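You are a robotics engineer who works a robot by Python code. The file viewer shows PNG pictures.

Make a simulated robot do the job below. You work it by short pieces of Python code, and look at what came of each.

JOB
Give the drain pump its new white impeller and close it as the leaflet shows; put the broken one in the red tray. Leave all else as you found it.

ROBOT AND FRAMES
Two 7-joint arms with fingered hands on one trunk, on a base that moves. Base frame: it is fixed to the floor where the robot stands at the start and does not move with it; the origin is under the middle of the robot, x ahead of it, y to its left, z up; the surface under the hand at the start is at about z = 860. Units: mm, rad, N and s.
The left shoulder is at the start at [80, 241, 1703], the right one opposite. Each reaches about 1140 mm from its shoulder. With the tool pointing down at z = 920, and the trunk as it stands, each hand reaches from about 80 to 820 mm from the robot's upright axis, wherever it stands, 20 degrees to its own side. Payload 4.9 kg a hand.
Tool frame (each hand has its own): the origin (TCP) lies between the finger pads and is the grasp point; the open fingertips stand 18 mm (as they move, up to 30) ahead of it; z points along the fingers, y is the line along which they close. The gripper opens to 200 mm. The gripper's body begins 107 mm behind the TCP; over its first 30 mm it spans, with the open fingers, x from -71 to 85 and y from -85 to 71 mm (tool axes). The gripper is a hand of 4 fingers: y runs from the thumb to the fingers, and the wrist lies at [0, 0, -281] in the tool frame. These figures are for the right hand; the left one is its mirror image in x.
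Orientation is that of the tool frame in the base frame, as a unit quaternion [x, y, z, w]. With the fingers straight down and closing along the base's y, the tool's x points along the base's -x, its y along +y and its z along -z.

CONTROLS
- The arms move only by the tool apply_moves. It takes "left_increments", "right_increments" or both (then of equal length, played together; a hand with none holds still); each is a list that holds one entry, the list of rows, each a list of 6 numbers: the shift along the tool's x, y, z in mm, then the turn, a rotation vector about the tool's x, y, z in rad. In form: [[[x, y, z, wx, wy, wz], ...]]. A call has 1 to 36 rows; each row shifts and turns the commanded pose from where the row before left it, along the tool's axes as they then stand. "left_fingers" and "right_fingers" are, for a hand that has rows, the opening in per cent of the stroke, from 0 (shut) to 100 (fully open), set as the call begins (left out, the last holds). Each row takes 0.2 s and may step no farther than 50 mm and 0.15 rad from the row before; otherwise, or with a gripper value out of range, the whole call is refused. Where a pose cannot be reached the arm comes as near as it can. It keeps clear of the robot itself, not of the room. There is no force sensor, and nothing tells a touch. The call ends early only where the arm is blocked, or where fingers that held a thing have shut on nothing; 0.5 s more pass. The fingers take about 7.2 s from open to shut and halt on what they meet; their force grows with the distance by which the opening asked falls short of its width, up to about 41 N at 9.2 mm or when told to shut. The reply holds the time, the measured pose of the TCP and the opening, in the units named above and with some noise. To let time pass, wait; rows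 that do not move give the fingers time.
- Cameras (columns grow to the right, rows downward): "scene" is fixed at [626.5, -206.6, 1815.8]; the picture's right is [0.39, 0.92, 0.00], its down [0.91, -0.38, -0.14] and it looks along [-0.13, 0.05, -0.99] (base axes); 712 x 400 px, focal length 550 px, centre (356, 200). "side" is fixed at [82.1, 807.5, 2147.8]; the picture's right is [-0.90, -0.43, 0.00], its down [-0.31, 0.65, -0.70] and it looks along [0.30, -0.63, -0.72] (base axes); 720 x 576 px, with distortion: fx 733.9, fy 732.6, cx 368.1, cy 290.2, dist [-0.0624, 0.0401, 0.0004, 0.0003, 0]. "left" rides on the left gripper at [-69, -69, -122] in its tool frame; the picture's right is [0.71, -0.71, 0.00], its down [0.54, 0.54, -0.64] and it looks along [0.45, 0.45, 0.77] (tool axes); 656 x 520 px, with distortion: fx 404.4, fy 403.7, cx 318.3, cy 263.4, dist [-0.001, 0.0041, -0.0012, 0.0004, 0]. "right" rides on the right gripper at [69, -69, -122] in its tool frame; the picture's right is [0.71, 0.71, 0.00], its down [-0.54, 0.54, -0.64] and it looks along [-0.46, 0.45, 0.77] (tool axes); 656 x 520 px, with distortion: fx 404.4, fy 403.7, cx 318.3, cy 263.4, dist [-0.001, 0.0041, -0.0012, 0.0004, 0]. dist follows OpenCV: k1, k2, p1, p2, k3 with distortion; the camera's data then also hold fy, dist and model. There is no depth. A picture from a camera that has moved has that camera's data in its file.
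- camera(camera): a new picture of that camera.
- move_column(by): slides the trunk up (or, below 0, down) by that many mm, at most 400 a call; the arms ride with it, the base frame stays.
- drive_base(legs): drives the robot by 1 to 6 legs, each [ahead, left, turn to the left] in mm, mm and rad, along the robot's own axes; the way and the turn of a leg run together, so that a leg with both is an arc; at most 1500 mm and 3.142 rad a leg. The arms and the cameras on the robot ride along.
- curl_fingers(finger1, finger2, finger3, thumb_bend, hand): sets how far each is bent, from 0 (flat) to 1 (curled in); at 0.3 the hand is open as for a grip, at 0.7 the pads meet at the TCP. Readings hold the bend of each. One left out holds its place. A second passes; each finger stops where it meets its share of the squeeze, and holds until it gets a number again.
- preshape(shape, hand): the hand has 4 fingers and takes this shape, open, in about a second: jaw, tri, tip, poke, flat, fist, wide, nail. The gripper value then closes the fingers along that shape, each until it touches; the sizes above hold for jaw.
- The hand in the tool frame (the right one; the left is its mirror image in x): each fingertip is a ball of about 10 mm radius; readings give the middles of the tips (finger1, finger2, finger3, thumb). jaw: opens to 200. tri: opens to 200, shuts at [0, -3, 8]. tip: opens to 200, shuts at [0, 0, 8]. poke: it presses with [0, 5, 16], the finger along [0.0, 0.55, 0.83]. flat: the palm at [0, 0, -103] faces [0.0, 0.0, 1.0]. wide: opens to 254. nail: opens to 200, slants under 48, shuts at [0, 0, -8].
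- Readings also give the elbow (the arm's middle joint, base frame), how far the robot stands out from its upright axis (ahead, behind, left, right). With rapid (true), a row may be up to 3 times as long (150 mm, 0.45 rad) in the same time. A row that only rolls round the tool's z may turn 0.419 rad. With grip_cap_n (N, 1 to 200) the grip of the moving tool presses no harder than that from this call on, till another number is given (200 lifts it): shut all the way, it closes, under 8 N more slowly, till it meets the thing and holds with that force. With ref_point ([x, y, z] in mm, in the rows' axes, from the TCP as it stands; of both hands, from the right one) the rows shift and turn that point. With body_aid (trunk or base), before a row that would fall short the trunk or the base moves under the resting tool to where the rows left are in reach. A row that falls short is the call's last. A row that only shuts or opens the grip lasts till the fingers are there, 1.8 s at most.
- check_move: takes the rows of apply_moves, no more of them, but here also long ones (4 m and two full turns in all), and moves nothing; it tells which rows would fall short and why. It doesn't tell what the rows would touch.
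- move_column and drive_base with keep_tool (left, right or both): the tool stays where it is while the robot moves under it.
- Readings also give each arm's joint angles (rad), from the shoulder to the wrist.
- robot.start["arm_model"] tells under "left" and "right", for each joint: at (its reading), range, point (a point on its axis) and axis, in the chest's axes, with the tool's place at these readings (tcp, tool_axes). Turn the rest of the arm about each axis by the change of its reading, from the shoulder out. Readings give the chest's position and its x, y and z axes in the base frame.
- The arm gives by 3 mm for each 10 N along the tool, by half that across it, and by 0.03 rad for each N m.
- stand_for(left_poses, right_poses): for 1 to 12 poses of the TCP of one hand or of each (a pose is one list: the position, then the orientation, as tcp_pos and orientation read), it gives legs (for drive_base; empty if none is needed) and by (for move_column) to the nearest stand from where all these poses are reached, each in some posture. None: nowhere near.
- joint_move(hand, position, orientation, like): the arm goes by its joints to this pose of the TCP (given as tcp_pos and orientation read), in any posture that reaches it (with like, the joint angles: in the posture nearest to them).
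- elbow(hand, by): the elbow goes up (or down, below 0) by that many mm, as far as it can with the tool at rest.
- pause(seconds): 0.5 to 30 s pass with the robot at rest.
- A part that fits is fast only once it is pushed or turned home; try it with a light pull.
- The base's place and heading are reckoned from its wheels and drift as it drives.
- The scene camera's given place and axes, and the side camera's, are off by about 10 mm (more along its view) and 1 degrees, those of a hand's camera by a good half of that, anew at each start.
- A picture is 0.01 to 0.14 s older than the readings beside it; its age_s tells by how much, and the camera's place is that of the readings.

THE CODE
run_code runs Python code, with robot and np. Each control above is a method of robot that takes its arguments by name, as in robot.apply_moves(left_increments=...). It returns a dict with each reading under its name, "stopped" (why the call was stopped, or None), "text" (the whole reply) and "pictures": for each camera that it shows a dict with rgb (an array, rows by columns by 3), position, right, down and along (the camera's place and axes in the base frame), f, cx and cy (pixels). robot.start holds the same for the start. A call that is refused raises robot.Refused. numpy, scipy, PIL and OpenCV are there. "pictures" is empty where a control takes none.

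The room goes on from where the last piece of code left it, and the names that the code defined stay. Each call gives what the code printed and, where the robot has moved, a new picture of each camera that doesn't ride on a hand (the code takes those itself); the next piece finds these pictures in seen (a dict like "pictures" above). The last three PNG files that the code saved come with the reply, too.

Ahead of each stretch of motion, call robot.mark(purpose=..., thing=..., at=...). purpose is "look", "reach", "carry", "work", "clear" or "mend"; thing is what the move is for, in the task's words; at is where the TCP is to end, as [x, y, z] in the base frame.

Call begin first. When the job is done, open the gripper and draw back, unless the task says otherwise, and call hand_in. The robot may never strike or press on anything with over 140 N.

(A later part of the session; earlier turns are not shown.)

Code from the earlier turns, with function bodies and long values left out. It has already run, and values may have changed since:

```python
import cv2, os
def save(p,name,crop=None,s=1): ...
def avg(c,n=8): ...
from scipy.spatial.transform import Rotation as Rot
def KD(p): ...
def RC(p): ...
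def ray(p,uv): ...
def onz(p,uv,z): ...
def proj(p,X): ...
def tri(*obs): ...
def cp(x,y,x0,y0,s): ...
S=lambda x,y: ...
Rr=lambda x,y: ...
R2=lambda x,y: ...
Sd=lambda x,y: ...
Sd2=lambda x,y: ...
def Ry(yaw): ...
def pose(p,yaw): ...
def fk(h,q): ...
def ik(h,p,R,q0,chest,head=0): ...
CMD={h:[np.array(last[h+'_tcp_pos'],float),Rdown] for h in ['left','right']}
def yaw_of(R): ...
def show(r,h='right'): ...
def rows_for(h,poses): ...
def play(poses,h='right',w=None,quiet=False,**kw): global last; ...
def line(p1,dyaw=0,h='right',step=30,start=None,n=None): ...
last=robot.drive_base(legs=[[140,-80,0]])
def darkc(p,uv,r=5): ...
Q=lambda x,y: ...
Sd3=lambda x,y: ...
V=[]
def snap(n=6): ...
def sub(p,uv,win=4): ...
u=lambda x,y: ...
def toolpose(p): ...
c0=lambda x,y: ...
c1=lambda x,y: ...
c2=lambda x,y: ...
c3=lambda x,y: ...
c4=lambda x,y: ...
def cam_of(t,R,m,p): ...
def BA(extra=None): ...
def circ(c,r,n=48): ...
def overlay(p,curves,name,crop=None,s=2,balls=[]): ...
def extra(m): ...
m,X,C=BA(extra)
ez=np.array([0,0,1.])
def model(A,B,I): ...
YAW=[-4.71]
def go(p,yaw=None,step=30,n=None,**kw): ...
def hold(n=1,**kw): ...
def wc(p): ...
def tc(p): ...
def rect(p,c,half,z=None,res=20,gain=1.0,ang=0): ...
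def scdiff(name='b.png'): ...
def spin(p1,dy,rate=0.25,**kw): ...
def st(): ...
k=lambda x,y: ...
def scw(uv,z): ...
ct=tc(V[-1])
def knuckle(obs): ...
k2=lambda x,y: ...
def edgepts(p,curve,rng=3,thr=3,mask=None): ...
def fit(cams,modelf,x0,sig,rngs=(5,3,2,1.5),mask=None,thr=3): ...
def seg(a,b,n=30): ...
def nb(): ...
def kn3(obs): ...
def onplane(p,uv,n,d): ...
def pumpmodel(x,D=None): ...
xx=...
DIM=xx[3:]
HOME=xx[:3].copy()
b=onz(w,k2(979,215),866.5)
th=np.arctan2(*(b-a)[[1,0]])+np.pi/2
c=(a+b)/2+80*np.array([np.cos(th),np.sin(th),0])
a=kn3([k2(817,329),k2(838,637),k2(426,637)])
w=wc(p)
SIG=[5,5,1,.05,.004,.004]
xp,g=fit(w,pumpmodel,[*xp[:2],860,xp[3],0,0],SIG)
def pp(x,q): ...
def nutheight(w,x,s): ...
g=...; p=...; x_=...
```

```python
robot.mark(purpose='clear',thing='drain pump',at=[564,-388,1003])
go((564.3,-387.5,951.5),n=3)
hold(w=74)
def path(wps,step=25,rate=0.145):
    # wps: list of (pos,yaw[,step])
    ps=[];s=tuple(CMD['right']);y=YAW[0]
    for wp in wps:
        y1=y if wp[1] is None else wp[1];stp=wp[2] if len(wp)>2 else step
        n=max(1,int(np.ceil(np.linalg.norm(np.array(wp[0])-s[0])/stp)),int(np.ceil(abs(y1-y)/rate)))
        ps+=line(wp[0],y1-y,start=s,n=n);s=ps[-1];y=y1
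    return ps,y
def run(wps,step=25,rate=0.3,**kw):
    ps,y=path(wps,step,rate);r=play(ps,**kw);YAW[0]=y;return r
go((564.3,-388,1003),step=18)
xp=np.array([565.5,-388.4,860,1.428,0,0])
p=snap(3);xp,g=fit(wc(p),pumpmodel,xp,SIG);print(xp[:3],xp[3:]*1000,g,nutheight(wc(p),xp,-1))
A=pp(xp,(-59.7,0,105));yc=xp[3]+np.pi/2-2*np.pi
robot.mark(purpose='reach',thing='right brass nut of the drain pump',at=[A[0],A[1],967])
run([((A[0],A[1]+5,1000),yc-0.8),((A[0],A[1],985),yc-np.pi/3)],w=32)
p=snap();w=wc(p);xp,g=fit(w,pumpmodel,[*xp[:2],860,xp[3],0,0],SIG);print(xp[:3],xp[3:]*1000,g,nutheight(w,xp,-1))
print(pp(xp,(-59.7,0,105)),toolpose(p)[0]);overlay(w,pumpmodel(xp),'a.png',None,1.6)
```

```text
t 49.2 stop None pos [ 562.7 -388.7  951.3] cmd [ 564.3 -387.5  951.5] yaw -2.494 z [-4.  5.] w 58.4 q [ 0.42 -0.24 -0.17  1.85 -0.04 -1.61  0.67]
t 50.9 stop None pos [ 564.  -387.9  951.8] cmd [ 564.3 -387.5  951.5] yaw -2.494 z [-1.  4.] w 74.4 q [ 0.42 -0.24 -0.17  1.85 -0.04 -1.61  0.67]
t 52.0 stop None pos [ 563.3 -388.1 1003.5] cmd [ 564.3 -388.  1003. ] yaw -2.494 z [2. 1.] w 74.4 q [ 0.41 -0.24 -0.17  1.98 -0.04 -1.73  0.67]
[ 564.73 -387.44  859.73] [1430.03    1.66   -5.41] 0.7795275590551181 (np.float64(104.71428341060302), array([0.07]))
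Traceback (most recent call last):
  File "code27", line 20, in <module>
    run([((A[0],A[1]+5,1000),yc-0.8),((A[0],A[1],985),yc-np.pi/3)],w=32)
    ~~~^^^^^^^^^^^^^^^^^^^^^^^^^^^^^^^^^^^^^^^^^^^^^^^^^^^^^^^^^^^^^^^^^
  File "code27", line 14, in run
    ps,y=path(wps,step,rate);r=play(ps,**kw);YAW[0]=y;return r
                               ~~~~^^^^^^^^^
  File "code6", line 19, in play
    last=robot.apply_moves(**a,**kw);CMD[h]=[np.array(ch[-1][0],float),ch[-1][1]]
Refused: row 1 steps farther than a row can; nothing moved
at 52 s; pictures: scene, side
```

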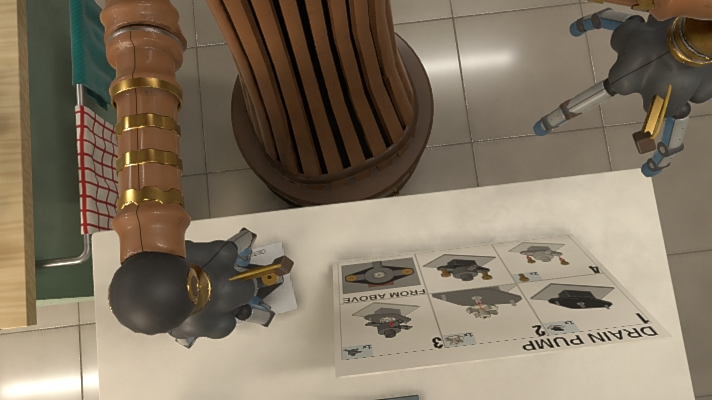

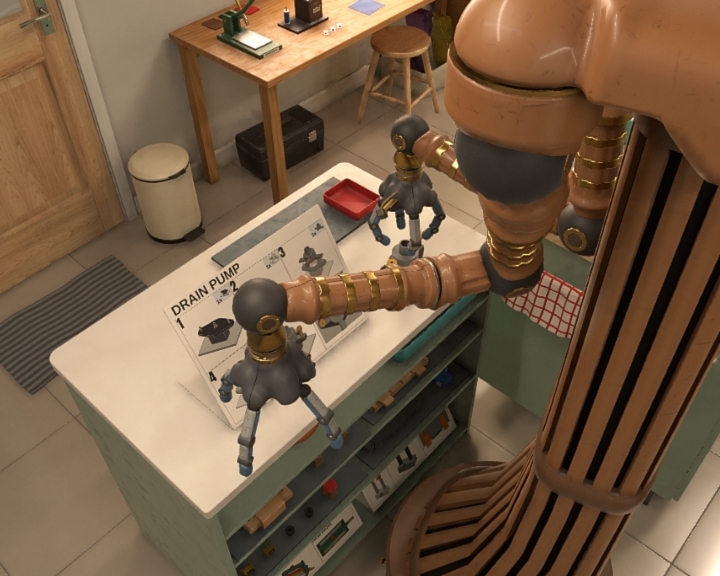

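```python
def run(wps,step=25,rate=0.145,**kw):
    ps,y=path(wps,step,rate);r=play(ps,**kw);YAW[0]=y;return r
def go(p,yaw=None,step=30,n=None,**kw):
    dy=0 if yaw is None else yaw-YAW[0]
    ps=line(p,dy,step=step,n=n);r=play(ps,**kw);YAW[0]+=dy
    return r
run([((A[0],A[1]+3,1001),yc-0.8),((A[0],A[1],985),yc-np.pi/3)],w=32)
p=snap();w=wc(p);xp,g=fit(w,pumpmodel,[*xp[:2],860,xp[3],0,0],SIG);print(xp[:3],xp[3:]*1000,g,nutheight(w,xp,-1))
print(pp(xp,(-59.7,0,105)),toolpose(p)[0],p['tips'].ravel());overlay(w,pumpmodel(xp),'a.png',None,1.6)
for dz in (0.3,0.6,1.0,2.0,4.0):
    try: print(dz,robot.check_move(right_increments=[[[0,0,-dz,0,0,-0.35]]])['text'][:60])
    except Exception as e: print(dz,e)
```

```text
t 55.0 stop None pos [ 556.5 -447.2  984.5] cmd [ 555.79 -446.72  985.  ] yaw 1.952 z [1. 2.] w 32.8 q [ 0.76 -0.24 -0.31  1.92 -0.07 -1.69  2.3 ]
[ 565.2  -388.42  859.92] [1430.53   -0.63   -3.53] 0.7142857142857143 (np.float64(104.86125430897017), array([0.01]))
[ 556.48 -447.47  964.93] [ 556.2  -448.13  984.67] [ 25.8   0.    8.    0.   25.6   8.1 -26.   -0.7   8.4  -0.1 -26.    8.4]
0.3 every row is in reach
right fingertips at the last pose, as 
0.6 every row is in reach
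right fingertips at the last pose, as 
1.0 every row is in reach
right fingertips at the last pose, as 
2.0 every row is in reach
right fingertips at the last pose, as 
4.0 every row is in reach
right fingertips at the last pose, as
at 55 s; pictures: scene, side, a.png
```

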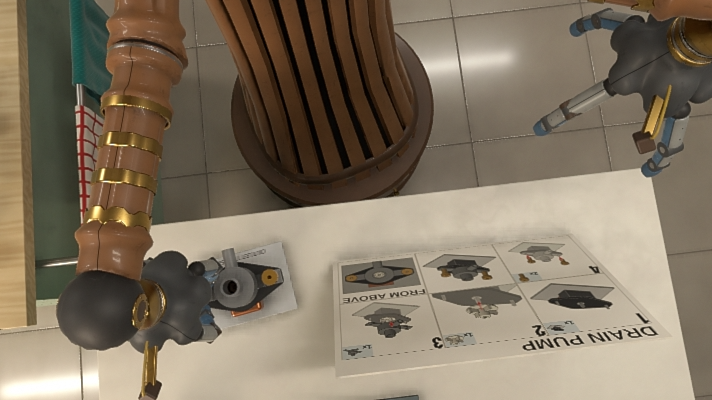

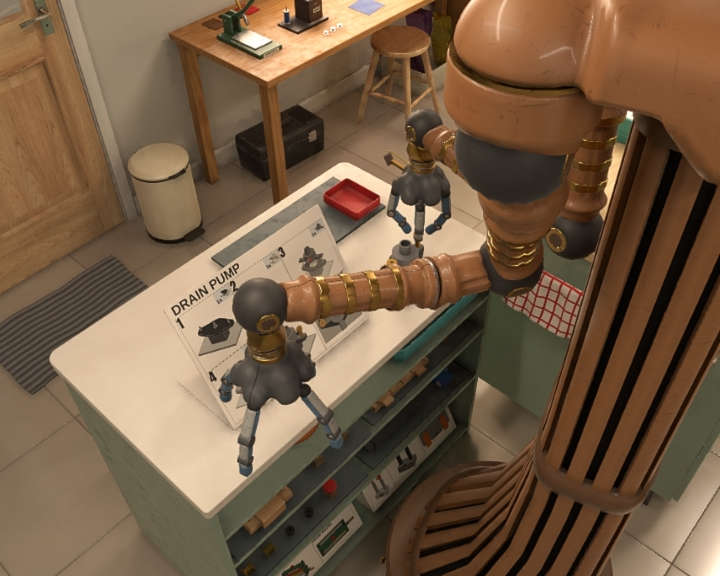

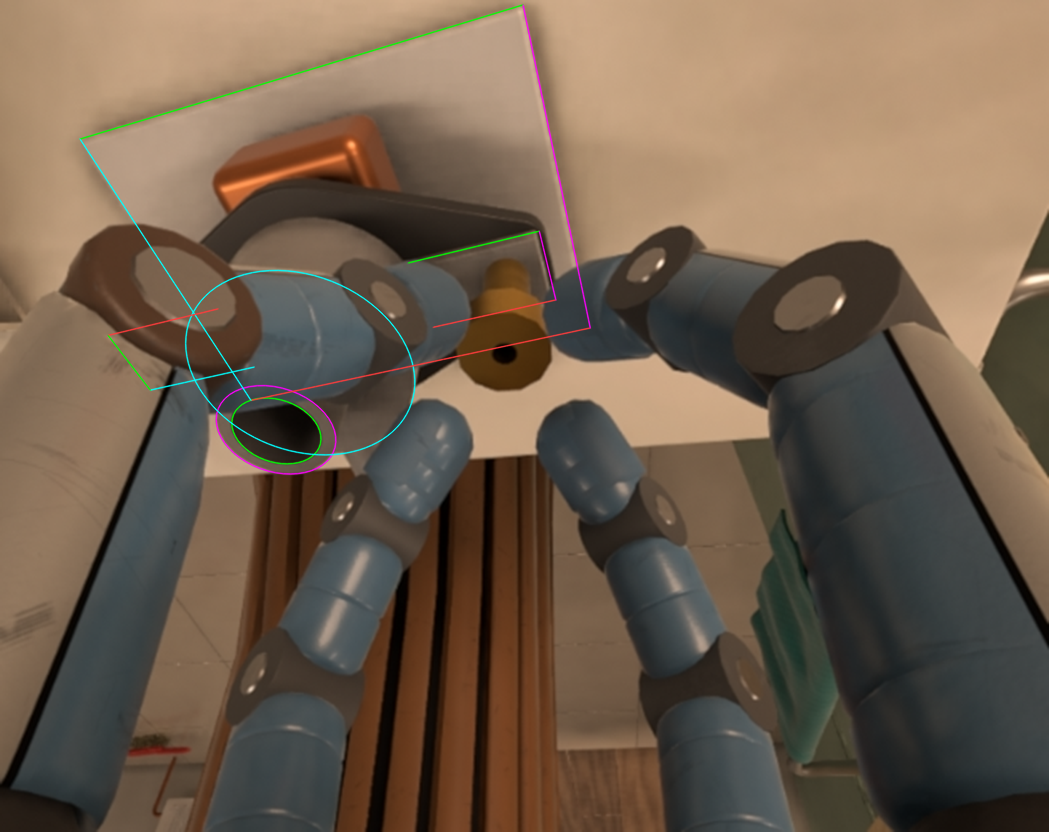

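```python
A=np.array([556.3,-447.0,965]);
robot.mark(purpose='work',thing='right brass nut of the drain pump',at=[556.3,-447,968])
def nutpoly(c,ang,r=12.4):
    v=[np.array(c)+r*np.array([np.cos(ang+i*np.pi/6),np.sin(ang+i*np.pi/6),0]) for i in range(13)]
    return [seg(v[i]+(v[i+1]-v[i])*.12,v[i]+(v[i+1]-v[i])*.88,6) for i in range(12)]
def st(s=-1,n=3):
    global xp
    p=snap(n);t,R=toolpose(p);w=wc(p)
    x_,g=fit(w,pumpmodel,[*xp[:2],860,xp[3],0,0],[5,5,2,.05,.01,.01],rngs=(7,3,1.5));p['xp']=x_
    hh=nutheight(w,x_,s);N=pp(x_,(s*59.7,0,hh[0]));p['N']=N;p['h']=hh[0]
    print('  lag',((Rot.from_matrix(R)*CMD['right'][1].inv()).as_rotvec()*1000).round(0),t-CMD['right'][0],'tips',p['tips'][:,:2].ravel(),'\n  pump',x_[:3],(x_[3:]*1000).round(0),'%.2f h %.2f res %.2f'%(g,hh[0],hh[1][0]),'nut-tcp',N-t)
    return p
go((*A[:2],968),step=8)
hold(w=0,grip_cap_n=12);pa=st()
go((*A[:2],968),YAW[0]+np.pi/3,n=5);pb=st()
if abs(pb['tips'][0][1])<2.5:
    go((*A[:2],968),YAW[0]+np.pi/3,n=5);pc=st()
save(np.clip(1.4*np.hstack([p['rgb'][150:290,255:375] for p in V[-3:]]),0,255),'c.png',s=4)
```

```text
t 56.0 stop None pos [ 556.6 -447.1  968.2] cmd [ 556.3 -447.   968. ] yaw 1.952 z [-1.  3.] w 32.8 q [ 0.76 -0.24 -0.31  1.88 -0.07 -1.65  2.3 ]
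t 57.4 stop None pos [ 556.1 -447.5  967.1] cmd [ 556.3 -447.   968. ] yaw 1.952 z [1. 4.] w 21.0 q [ 0.76 -0.24 -0.31  1.87 -0.07 -1.65  2.3 ]
  lag [ 3. -1. -2.] [ 0.34 -0.8  -0.71] tips [ 18.4  -1.5   1.2  19.4 -18.4  -0.3  -0.2 -19. ] 
  pump [ 565.56 -388.39  859.71] [1430.   -0.   -4.] 0.76 h 104.82 res 0.03 nut-tcp [ 0.14  0.32 -2.78]
t 58.9 stop None pos [ 556.4 -447.6  967.3] cmd [ 556.3 -447.   968. ] yaw 3.008 z [-2.  4.] w 20.9 q [ 0.59 -0.22 -0.18  1.87 -0.04 -1.65  1.29]
  lag [4. 1. 6.] [ 0.21 -1.22 -0.82] tips [ 19.1  -0.8  -0.1  19.3 -18.4  -0.3  -0.2 -19. ] 
  pump [ 564.37 -389.14  859.35] [1436.   -5.   -2.] 0.69 h 104.84 res 0.09 nut-tcp [-0.36  0.47 -2.69]
t 60.2 stop None pos [ 556.4 -447.5  967.4] cmd [ 556.3 -447.   968. ] yaw -2.230 z [-3.  5.] w 20.9 q [ 0.44 -0.22 -0.06  1.87 -0.01 -1.66  0.28]
  lag [6. 3. 5.] [ 0.39 -0.4  -0.79] tips [ 19.1  -0.8   1.5  19.  -18.4  -0.3  -0.2 -19. ] 
  pump [ 564.55 -388.25  859.54] [1441.    1.    0.] 0.59 h 104.72 res 0.49 nut-tcp [ 0.17 -0.1  -2.98]
at 60 s; pictures: scene, side, c.png
```

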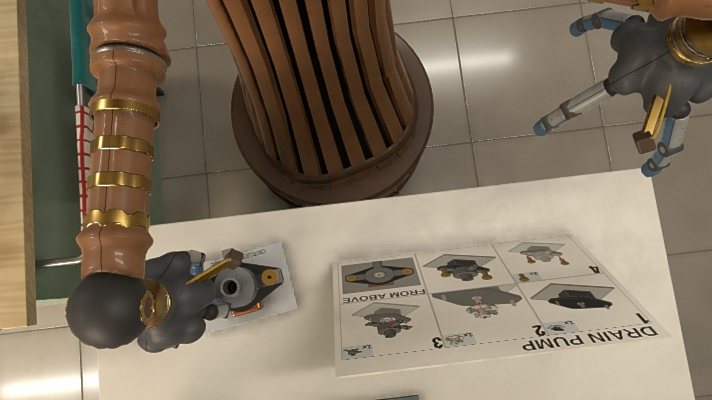

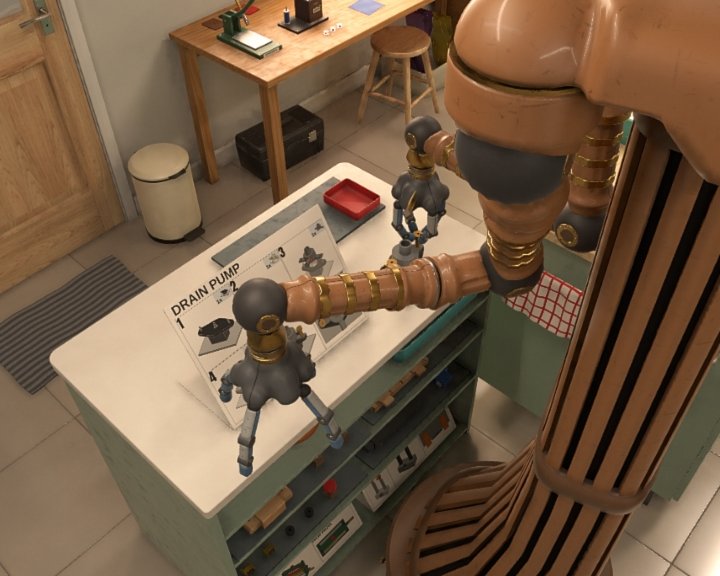

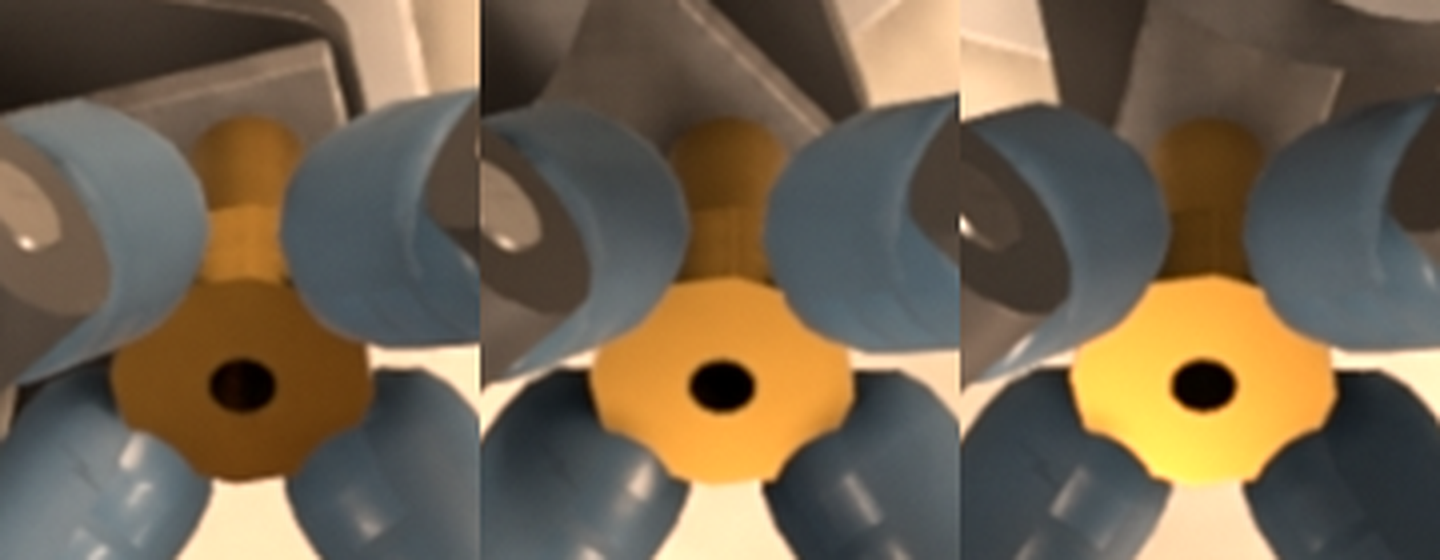

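```python
go((*A[:2],970.5),n=3);p=st()
save(np.clip(1.4*np.hstack([p['rgb'][150:290,255:375] for p in V[-2:]]),0,255),'c.png',s=5)
```

```text
t 61.0 stop None pos [ 556.1 -447.2  968.2] cmd [ 556.3 -447.   970.5] yaw -2.237 z [-1.  6.] w 21.2 q [ 0.44 -0.22 -0.06  1.87 -0.01 -1.66  0.28]
  lag [ 6.  3. -1.] [ 0.09 -1.03 -2.2 ] tips [ 19.1  -0.8   1.5  19.  -19.2   1.2   0.1 -18.6] 
  pump [ 564.67 -388.96  860.42] [1439.    0.   -1.] 0.55 h 104.68 res 0.43 nut-tcp [ 0.37 -0.14 -3.22]
at 61 s; pictures: scene, side, c.png
```

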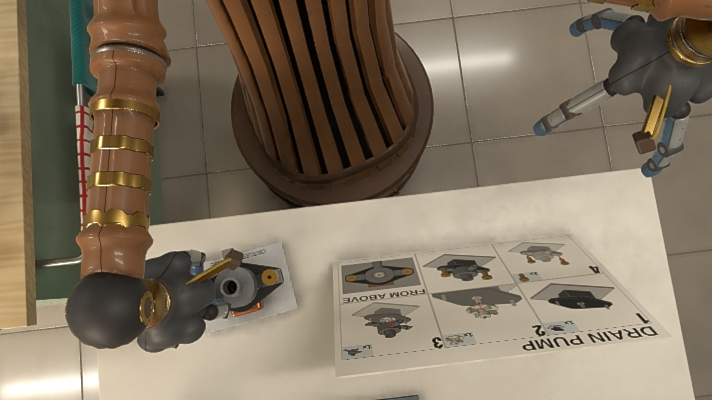

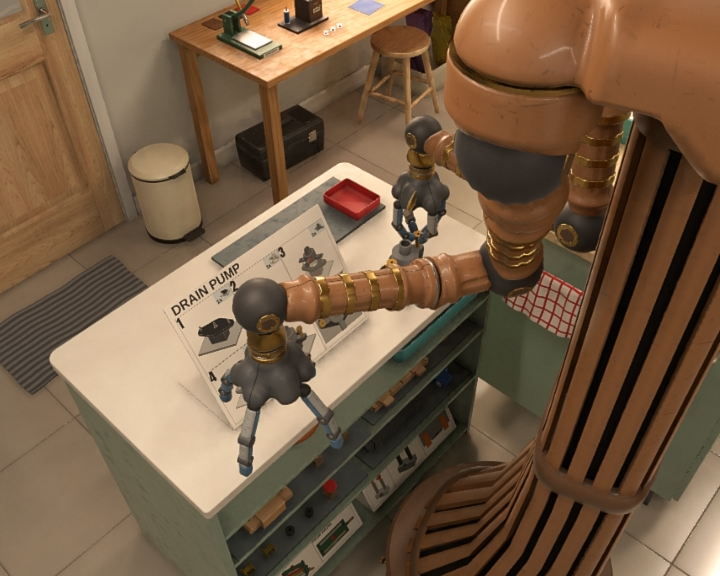

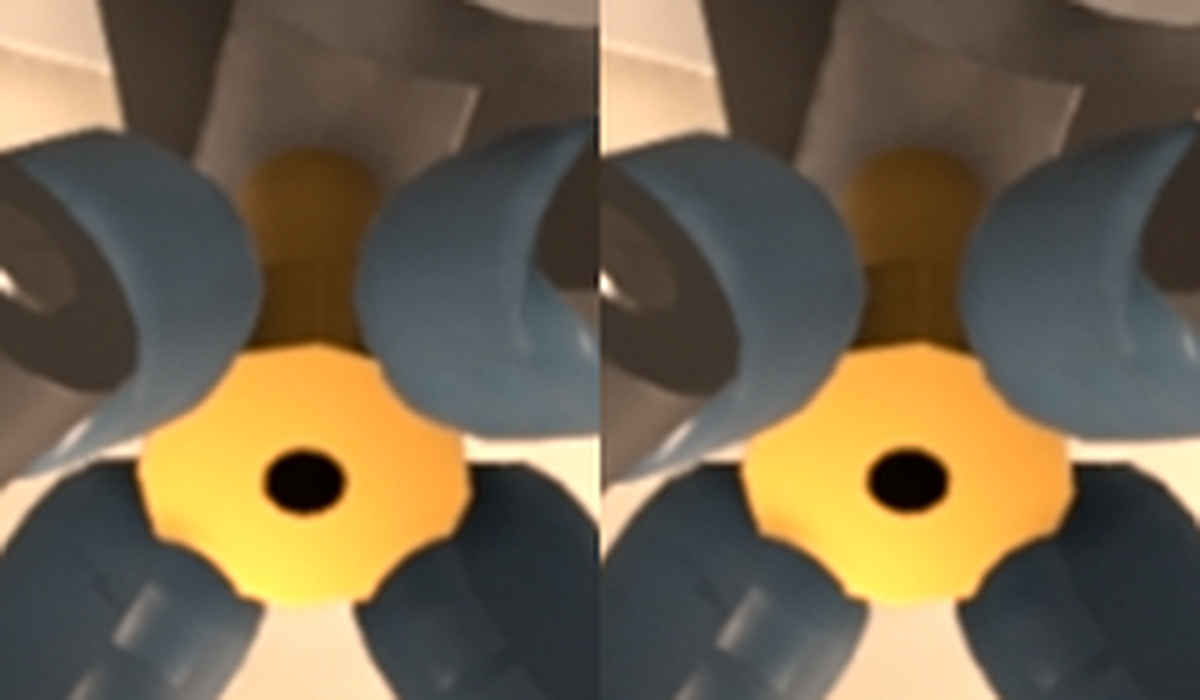

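```python
def rewind(N,z,y1,up=12):
    y=YAW[0];ps=[];n=int(np.ceil(abs(y1-y)/0.145));R0=CMD['right'][1];p0=CMD['right'][0]
    for i in range(1,n+1):
        f=i/n;b=p0+(np.array([N[0],N[1],z])-p0)*f
        ps.append((b+ez*up*min(1,f/0.25,(1-f)/0.25),Rot.from_euler('z',(y1-y)*f)*R0))
    r=play(ps);YAW[0]=y1;return r
go((*A[:2],968.5),n=1,w=32)
rewind(A,968,yc-np.pi/3)
pd=st()
hold(w=0,grip_cap_n=12);pe=st()
def shift(p1,p2,c,r=10):
    g1,g2=[cv2.resize(p['rgb'].astype(np.float32),None,fx=8,fy=8,interpolation=cv2.INTER_CUBIC) for p in (p1,p2)]
    x,y=int(c[0]*8),int(c[1]*8);r*=8;T=g1[y-r:y+r,x-r:x+r];S_=g2[y-r-48:y+r+48,x-r-48:x+r+48]
    M=cv2.matchTemplate(S_,T,cv2.TM_CCOEFF_NORMED);j,i=np.unravel_index(M.argmax(),M.shape);return np.array([i-48,j-48])/8,round(float(M.max()),3)
for c in [(315.5,246.3),(335,163),(316,182),(300,168)]: print(c,shift(pa,pe,c,7))
print(darkc(pa,(316,246),12),darkc(pe,(316,246),12))
save(np.clip(1.4*np.hstack([p['rgb'][150:290,255:375] for p in (pa,pd,pe)]),0,255),'c.png',s=4)
```

```text
t 61.7 stop None pos [ 556.3 -447.6  968.7] cmd [ 556.3 -447.   968.5] yaw -2.237 z [0. 4.] w 22.6 q [ 0.44 -0.22 -0.06  1.87 -0.01 -1.66  0.28]
t 65.2 stop None pos [ 556.1 -449.2  968.4] cmd [ 556.3 -447.   968. ] yaw 1.948 z [ 0. -0.] w 32.0 q [ 0.76 -0.23 -0.31  1.87 -0.07 -1.65  2.3 ]
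  lag [ 0.  1. -6.] [ 0.13 -1.94  0.63] tips [ 25.2   0.    0.   25.3 -26.1   0.1   0.3 -25.3] 
  pump [ 564.95 -388.96  859.96] [1430.   -0.   -2.] 0.79 h 105.09 res 0.01 nut-tcp [-0.11  0.87 -3.6 ]
t 66.3 stop None pos [ 555.5 -446.9  968.4] cmd [ 556.3 -447.   968. ] yaw 1.951 z [ 0. -0.] w 21.4 q [ 0.76 -0.24 -0.31  1.88 -0.07 -1.65  2.3 ]
  lag [ 0.  1. -2.] [-0.2  -0.39  0.27] tips [ 18.6  -0.1  -0.1  20.3 -20.6   0.1  -0.1 -20.2] 
  pump [ 564.87 -387.75  860.42] [1429.    1.   -2.] 0.79 h 105.19 res 0.10 nut-tcp [ 0.08  0.47 -2.73]
(315.5, 246.3) (array([-0.5 ,  0.38]), 0.985)
(335, 163) (array([-0.88, -0.12]), 0.988)
(316, 182) (array([-0.75,  0.12]), 0.992)
(300, 168) (array([-0.38,  0.  ]), 0.999)
[315.39 245.94] [314.91 246.26]
at 66 s; pictures: scene, side, c.png
```

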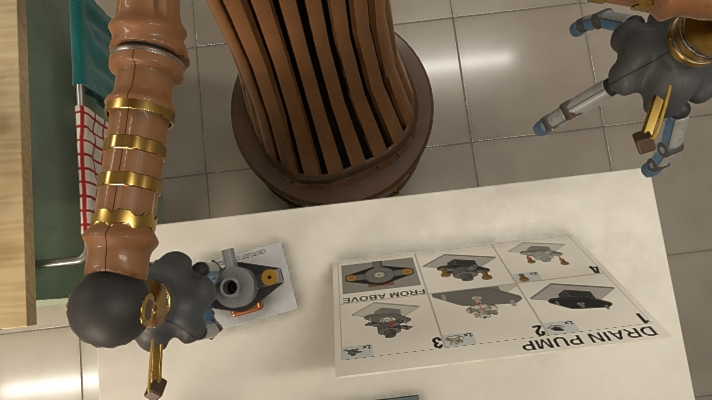

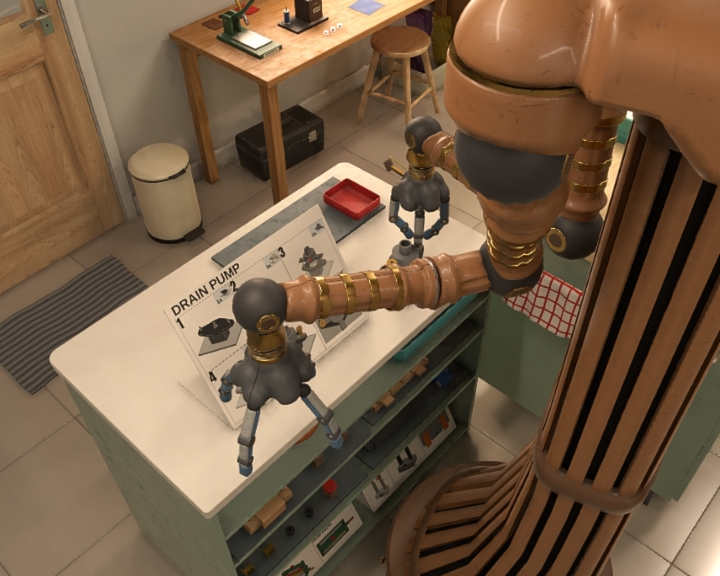

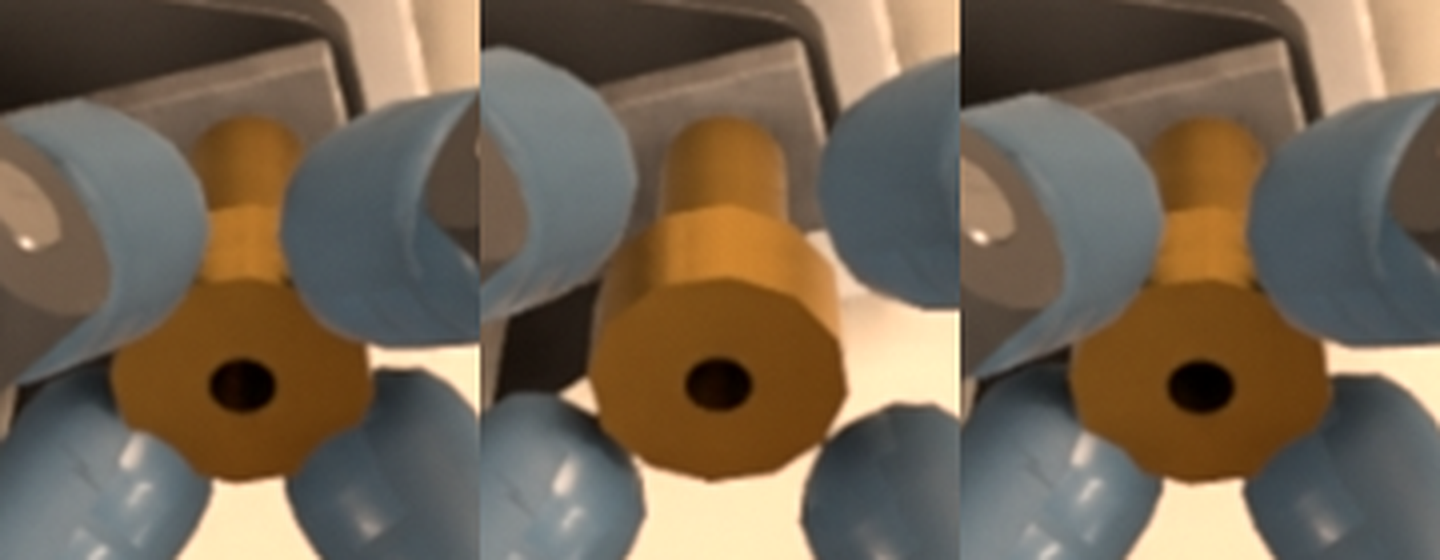

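```python
def rewind(N,z,y1,up=12,w=32):
    y=YAW[0];s=np.sign(y1-y);p0=CMD['right'][0];R0=CMD['right'][1];p1=np.array([N[0],N[1],z]);top=p1+ez*up
    P=[(p0,y)]+[(p0+(top-p0)*f,y+s*0.14*i) for i,f in ((1,.4),(2,.8),(3,1))]
    ya,yb=y+s*0.42,y1-s*0.42;n=max(1,int(np.ceil(abs(yb-ya)/0.32)))
    P+=[(top,ya+(yb-ya)*i/n) for i in range(1,n+1)]
    P+=[(top+(p1-top)*f,yb+s*0.14*i) for i,f in ((1,.2),(2,.55),(3,1))]
    r=play([(a,Rot.from_euler('z',b-y)*R0) for a,b in P],w=w,quiet=True);YAW[0]=y1;return r
def turn(dy,dz,n=8):
    p0=CMD['right'][0]
    try: return go(p0+ez*dz,YAW[0]+dy,n=n,quiet=True)
    except robot.Refused:
        return go(p0+ez*dz,YAW[0]+dy,quiet=True)
def st(s=-1,n=3,tag=''):
    p=snap(n);t,R=toolpose(p);w=wc(p)
    x_,g=fit(w,pumpmodel,[*xp[:2],860,xp[3],0,0],[5,5,2,.05,.01,.01],rngs=(7,3,1.5));p['xp']=x_
    hh=nutheight(w,x_,s);N=pp(x_,(s*59.7,0,hh[0]));p['N']=N;p['h']=hh[0];T=p['tips'];p['sw']=(T[0,1]-T[1,0]-T[2,1])/3;p['d']=N-t;p['lag']=t-CMD['right'][0]
    print(tag,'t',last['time_s'],'lag',((Rot.from_matrix(R)*CMD['right'][1].inv()).as_rotvec()*1000).round(0),p['lag'].round(1),'swirl %.1f'%p['sw'],'w',p['w'],'pump',x_[:3].round(1),(x_[3:]*1000).round(0),'%.2f h %.2f res %.2f'%(g,hh[0],hh[1][0]),'nut-tcp',p['d'].round(1))
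    return p
def strip(ps,name='c.png'): save(np.clip(1.4*np.hstack([p['rgb'][150:290,255:375] for p in ps]),0,255),name,s=min(5,12/len(ps)))
def unscrew(s,N,ycen,pg,k):
    for i in range(k):
        turn(ycen+np.pi/3-YAW[0],2.0);p=st(s,tag='end ')
        if p['h']-pg['h']>0.8 or abs(p['sw'])>4.5 or np.linalg.norm(p['xp'][:2]-xp[:2])>3: print('check');return p
        z=860+pg['h']+0.33+2.8
        rewind(N,z,ycen-np.pi/3)
        hold(w=0,grip_cap_n=12,quiet=True);pg=st(s,tag='grip')
        if np.linalg.norm(pg['d'][:2])>1.8 or abs(pg['sw'])>3: print('check');return pg
    return pg
A=np.array([556.3,-446.8,965])
pg=unscrew(-1,A,yc,pe,4);strip(V[-4:])
```

```text
end  t 68.3 lag [ 2.  5. -0.] [ 0.3 -1.  -0.6] swirl 1.0 w 20.1 pump [ 564.3 -388.7  861. ] [1442.    1.    1.] 0.64 h 105.14 res 0.54 nut-tcp [ 0.2 -0.  -3.4]
grip t 73.1 lag [ 2.  4. -1.] [-0.  -1.1 -1.3] swirl -0.2 w 19.5 pump [ 565.3 -388.3  859.1] [1430.   -0.   -5.] 0.78 h 105.44 res 0.07 nut-tcp [ 0.1  0.5 -2.5]
end  t 75.1 lag [4. 1. 2.] [ 0.8 -1.2 -2.2] swirl -0.1 w 19.7 pump [ 564.5 -388.4  859.9] [1447.    3.    1.] 0.64 h 105.56 res 0.67 nut-tcp [ 0.1  0.1 -2.9]
grip t 79.8 lag [ 3. -1.  4.] [ 0.3 -1.7 -0.3] swirl -0.5 w 19.7 pump [ 565.3 -388.9  859.7] [1430.   -0.   -4.] 0.80 h 105.81 res 0.05 nut-tcp [-0.2  0.5 -2.8]
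end  t 81.8 lag [1. 2. 7.] [-0.  -1.3 -1.4] swirl -0.4 w 20.1 pump [ 563.5 -389.   860.2] [1447.    2.    2.] 0.64 h 106.01 res 0.69 nut-tcp [ 0.1 -0.4 -3.1]
grip t 86.8 lag [4. 0. 1.] [-0.1 -0.8 -2.1] swirl -0.0 w 21.4 pump [ 564.7 -388.4  859. ] [1429.    1.   -2.] 0.80 h 106.23 res 0.15 nut-tcp [-0.   0.  -1.6]
end  t 88.8 lag [4. 5. 4.] [ 0.6 -1.9 -3.2] swirl -0.1 w 20.5 pump [ 565.  -389.5  859.3] [1441.   -1.   -3.] 0.60 h 106.02 res 0.26 nut-tcp [ 0.1  0.1 -2.4]
grip t 93.5 lag [3. 5. 1.] [-0.2 -1.  -0. ] swirl 0.2 w 19.8 pump [ 564.5 -388.6  860.7] [1432.    2.   -1.] 0.77 h 106.54 res 0.12 nut-tcp [-0.  -0.  -2.1]
at 93 s; pictures: scene, side, c.png
```

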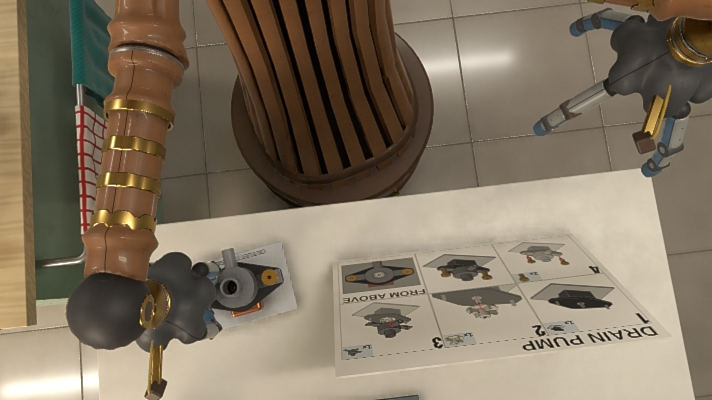

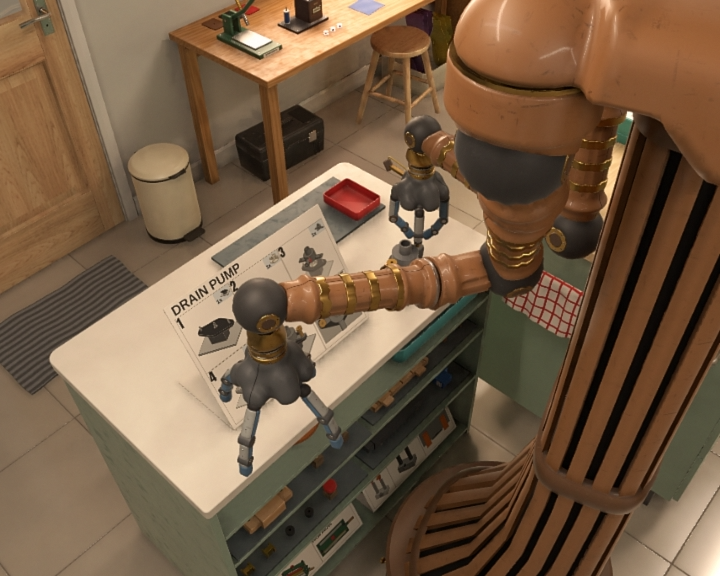

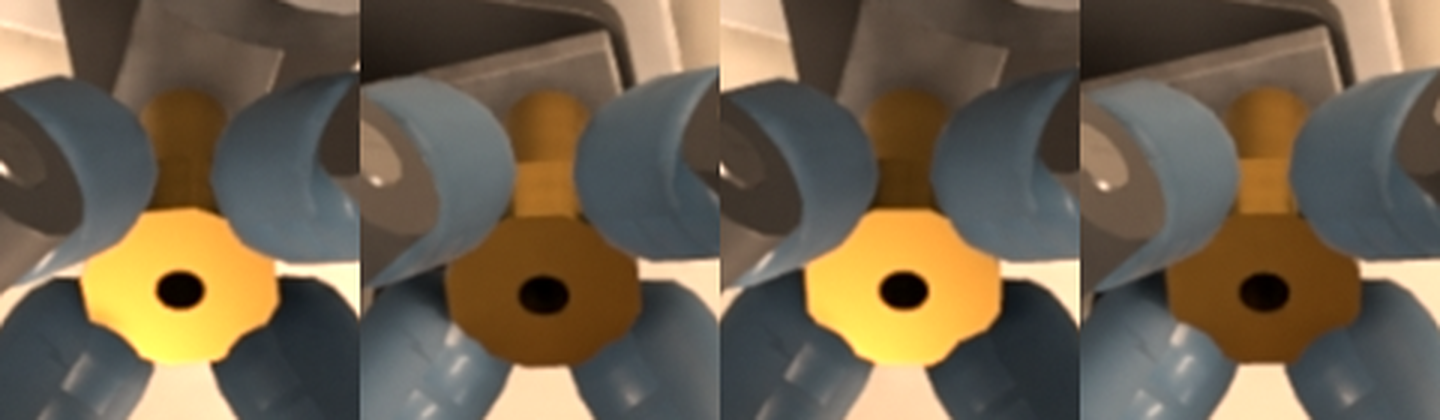

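```python
pg=unscrew(-1,A,yc,pg,9);strip(V[-3:])
```

```text
end  t 95.5 lag [0. 6. 3.] [ 0.5 -1.1 -0.7] swirl -0.1 w 19.7 pump [ 564.4 -388.2  861.4] [1449.    5.    3.] 0.65 h 106.60 res 0.81 nut-tcp [ 0.7 -0.1 -2.9]
grip t 100.3 lag [ 7.  4. -0.] [ 0.6 -1.4  0.5] swirl 0.4 w 22.6 pump [ 565.4 -389.   861.1] [1432.    1.   -2.] 0.82 h 106.88 res 0.09 nut-tcp [ 0.  -0.1 -2.3]
end  t 102.4 lag [1. 3. 3.] [ 0.6 -1.  -1.1] swirl -1.2 w 21.6 pump [ 565.1 -388.5  861. ] [1442.    1.   -1.] 0.60 h 106.73 res 0.50 nut-tcp [ 0.4 -0.  -2.9]
grip t 107.0 lag [ 1.  4. -1.] [ 0.8 -0.5 -0.6] swirl -0.0 w 20.1 pump [ 565.7 -388.1  860.6] [1432.    2.   -2.] 0.79 h 107.19 res 0.13 nut-tcp [ 0.2 -0.2 -1.8]
end  t 109.0 lag [2. 3. 6.] [ 0.7 -1.3 -2.3] swirl 0.5 w 20.3 pump [ 564.9 -388.5  860.4] [1449.    2.   -2.] 0.61 h 107.16 res 0.52 nut-tcp [ 0.4  0.1 -2.3]
grip t 114.0 lag [-2.  0. -3.] [ 0.9 -0.9 -0.7] swirl -0.1 w 19.6 pump [ 565.3 -388.4  860.6] [1431.    2.   -0.] 0.77 h 107.47 res 0.14 nut-tcp [-0.3 -0.1 -1.7]
end  t 115.9 lag [ 5. -2.  0.] [-0.2 -1.4 -2.4] swirl -0.6 w 18.9 pump [ 563.7 -388.9  860.2] [1448.    3.    2.] 0.68 h 107.59 res 0.69 nut-tcp [ 0.5 -0.3 -2.3]
grip t 120.7 lag [ 4.  1. -0.] [-0.1 -0.8 -1.2] swirl -0.3 w 22.3 pump [ 564.7 -388.1  860.7] [1432.    1.   -2.] 0.76 h 107.82 res 0.13 nut-tcp [-0.   0.3 -0.9]
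end  t 122.7 lag [2. 4. 4.] [ 1.2 -1.7 -3. ] swirl 0.2 w 21.9 pump [ 564.5 -388.9  860.2] [1452.    5.    4.] 0.65 h 107.93 res 0.89 nut-tcp [ 0.3 -0.2 -1.6]
grip t 127.5 lag [4. 3. 1.] [ 0.3 -0.8 -2.1] swirl 0.4 w 19.3 pump [ 564.9 -388.2  859.6] [1432.    0.   -3.] 0.76 h 108.01 res 0.03 nut-tcp [-0.3  0.3 -1.3]
end  t 129.5 lag [ 5. -0.  0.] [ 0.2 -0.6 -4.2] swirl 0.4 w 19.6 pump [ 564.2 -388.2  859.6] [1445.    3.    0.] 0.63 h 108.13 res 0.61 nut-tcp [ 0.3 -0.4 -1.3]
grip t 134.9 lag [ 6.  1. -3.] [ 0.4 -0.8 -2.6] swirl -0.2 w 18.1 pump [ 564.9 -388.5  860.5] [1431.    3.    0.] 0.76 h 108.63 res 0.19 nut-tcp [-0.1 -0.3  0.4]
end  t 137.0 lag [ 2.  5. -2.] [-0.5 -1.6 -2.7] swirl -0.1 w 17.6 pump [ 564.4 -388.8  860.3] [1444.    6.    1.] 0.62 h 110.23 res 0.93 nut-tcp [ 1.2 -0.2 -0.2]
check
at 137 s; pictures: scene, side, c.png
```

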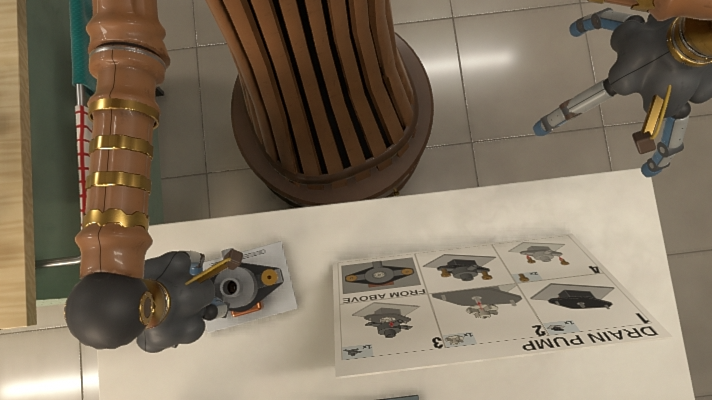

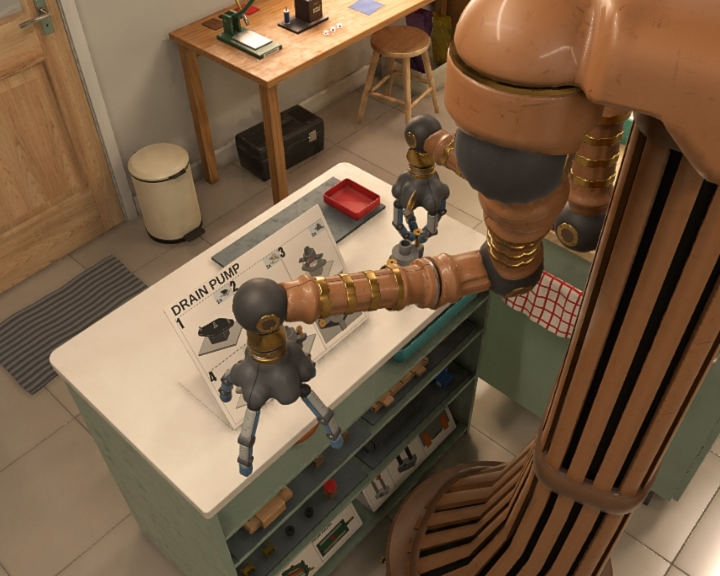

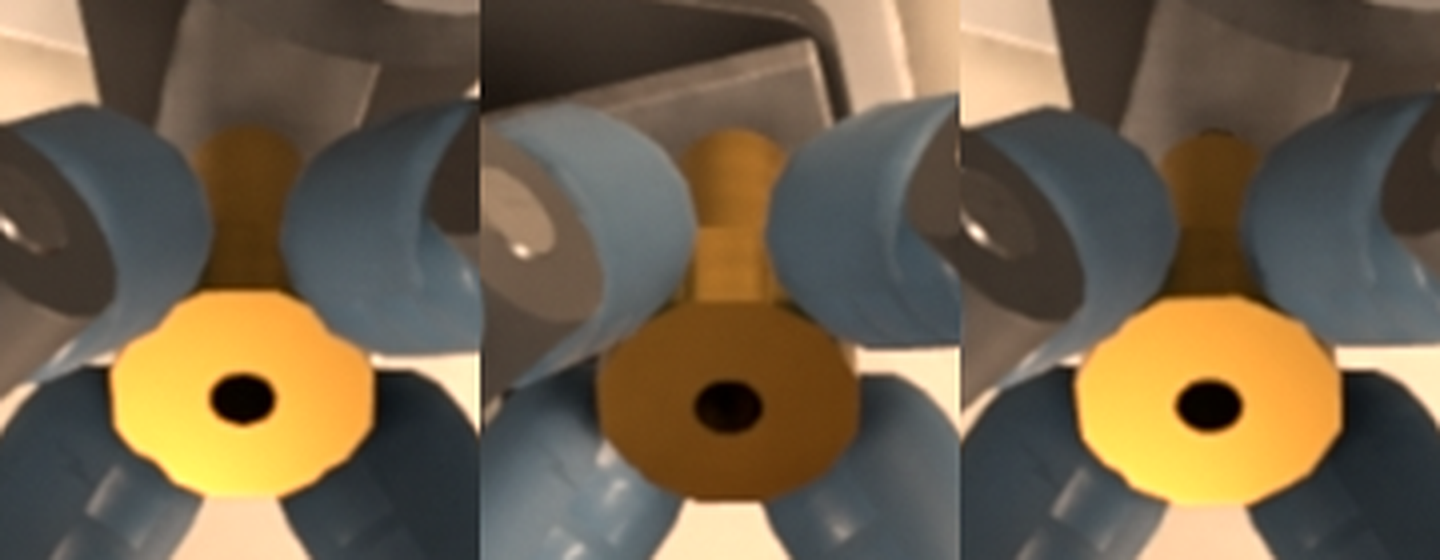

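```python
CMD['right'][0]=CMD['right'][0]+[0.2,-1.1,-2.5]
robot.mark(purpose='carry',thing='right brass nut',at=[490,-545,903])
go(CMD['right'][0]+[0,0,3.5],n=3);p=snap(3);print(darkc(p,(316,250),12),darkc(V[-2],(316,250),12))
if np.linalg.norm(darkc(p,(316,250),12)-darkc(V[-2],(316,250),12))<1 and p['tcp'][2]>V[-2]['tcp'][2]+2:
    go(CMD['right'][0]+[0,0,20],step=8);p=snap()
save(p,'a.png',(200,90,440,310),4.5)
```

```text
t 138.1 stop None pos [ 555.5 -448.6  973.6] cmd [ 556.5  -447.9   974.14] yaw -2.241 z [-6.  4.] w 17.6 q [ 0.43 -0.22 -0.05  1.89 -0.01 -1.67  0.29]
[316.97 250.98] [316.9  250.98]
t 138.9 stop None pos [ 556.6 -448.3  994. ] cmd [ 556.5  -447.9   994.14] yaw -2.239 z [-6.  4.] w 17.9 q [ 0.43 -0.22 -0.05  1.93 -0.01 -1.72  0.29]
at 139 s; pictures: scene, side, a.png
```

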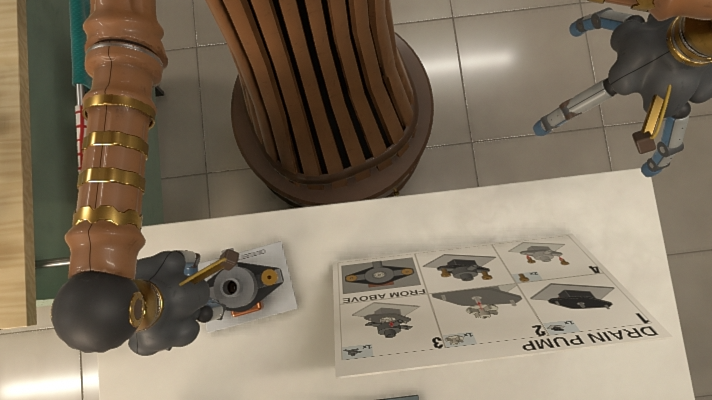

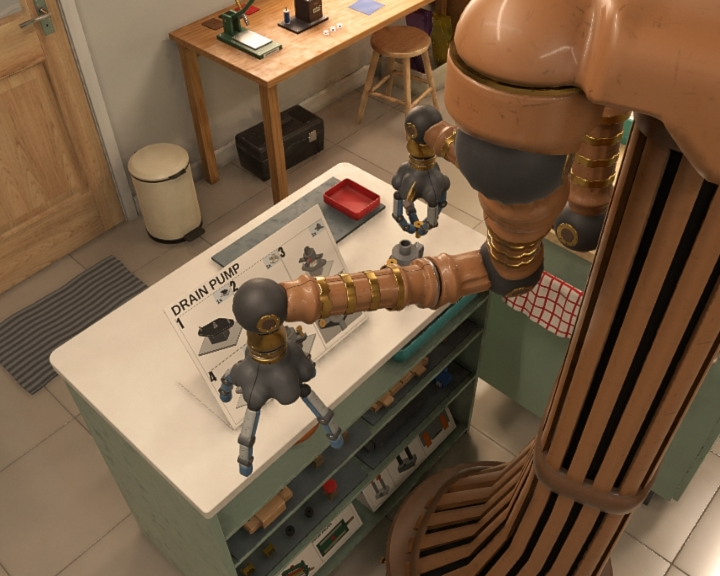

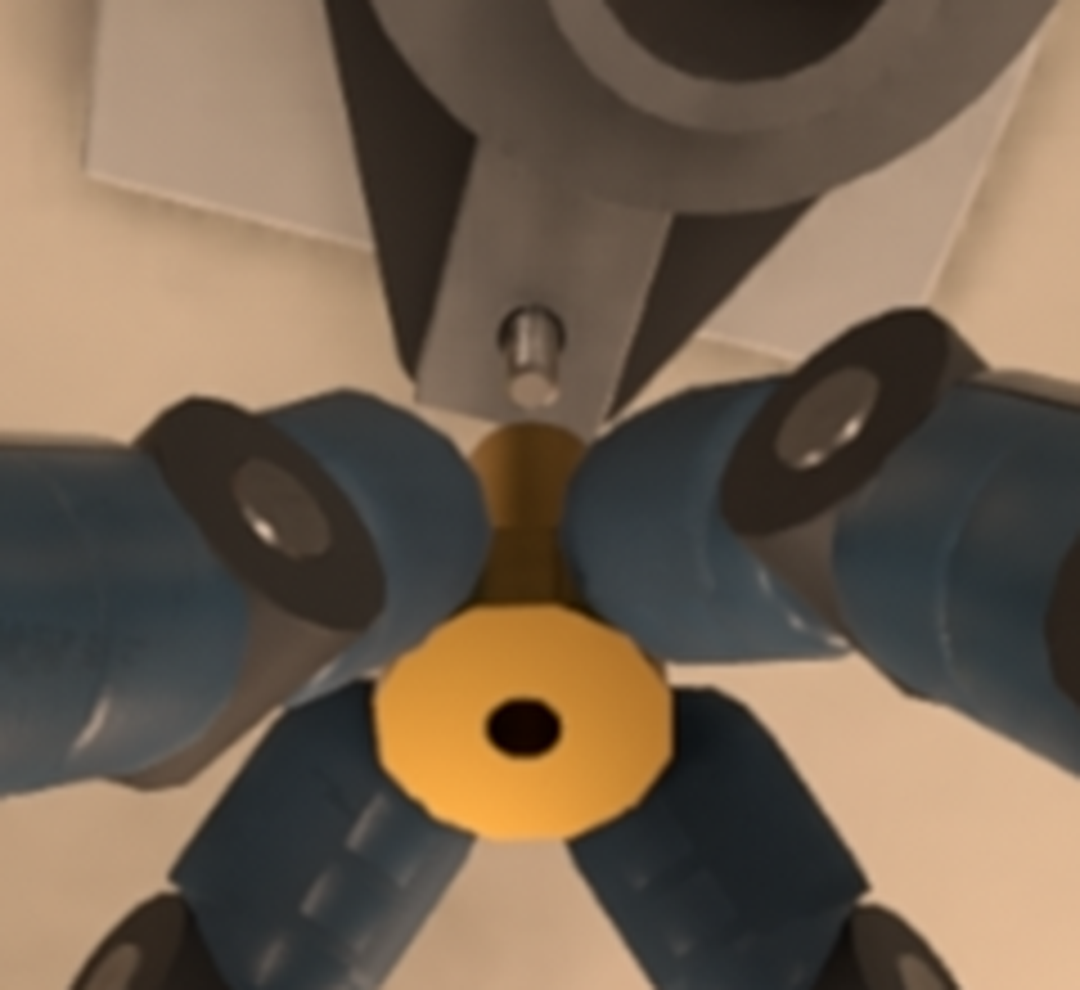

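```python
REF_A=V[-1];w=wc(REF_A);x_,g=fit(w,pumpmodel,[*xp[:2],860,xp[3],0,0],SIG);print(x_)
def axisheight(w,x,s,uv):
    o,d=ray(w,uv);a=pp(x,(s*59.7,0,0));z=pp(x,(s*59.7,0,1))-a
    sol,res,_,_=np.linalg.lstsq(np.c_[z,-d],o-a,rcond=None);return sol[0],np.sqrt(res)
print('stud top',axisheight(w,x_,-1,cp(534,390,200,90,4.5)),'hole',axisheight(w,x_,-1,cp(532,336,200,90,4.5)))
NA=np.array([465,-550,902.3])
robot.mark(purpose='carry',thing='right brass nut',at=NA.tolist())
def curve(pts,y1=None,step=18,n=None):
    P=np.array([CMD['right'][0]]+[np.array(q,float) for q in pts]);from math import comb
    k=len(P)-1;t=np.linspace(0,1,200);B=sum(comb(k,i)*np.outer(t**i*(1-t)**(k-i),P[i]) for i in range(k+1))
    L=np.r_[0,np.cumsum(np.linalg.norm(np.diff(B,axis=0),axis=1))];dy=0 if y1 is None else y1-YAW[0]
    n=n or max(3,int(np.ceil(L[-1]/step)),int(np.ceil(abs(dy)/0.145)));ps=[]
    for i in range(1,n+1):
        f=i/n;s=0.5*f+0.5*(3*f*f-2*f**3)
        ps.append((np.array([np.interp(s*L[-1],L,B[:,j]) for j in range(3)]),Rot.from_euler('z',dy*f)*CMD['right'][1]))
    return ps,dy
def flow(pts,y1=None,step=18,n=None,**kw):
    ps,dy=curve(pts,y1,step,n);r=play(ps,**kw);YAW[0]+=dy;return r
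flow([(500,-515,994),(465,-550,980),(465,-550,912)],-1.7)
p1=snap(3);print(darkc(p1,(316,250),12))
go((465,-550,901.3),n=6)
p=snap(3);print(darkc(p,(316,250),12),toolpose(p)[0]);save(np.hstack([p1['rgb'][120:310,220:420],p['rgb'][120:310,220:420]]),'a.png',s=3.5)
```

```text
[ 564.66 -388.49  860.02    1.44    0.      0.  ]
stud top (np.float64(76.30519442011268), array([0.16])) hole (np.float64(63.47089055610803), array([0.51]))
t 142.2 stop None pos [ 465.1 -549.   912.8] cmd [ 465. -550.  912.] yaw -1.700 z [0. 0.] w 17.9 q [ 0.47 -0.27  0.21  1.77  0.05 -1.51 -0.54]
[316.13 250.88]
t 143.7 stop None pos [ 464.5 -549.2  899.9] cmd [ 465.  -550.   901.3] yaw -1.700 z [-3.  0.] w 18.1 q [ 0.47 -0.27  0.21  1.74  0.05 -1.48 -0.54]
[316.07 251.36] [ 465.07 -549.61  900.36]
at 144 s; pictures: scene, side, a.png
```

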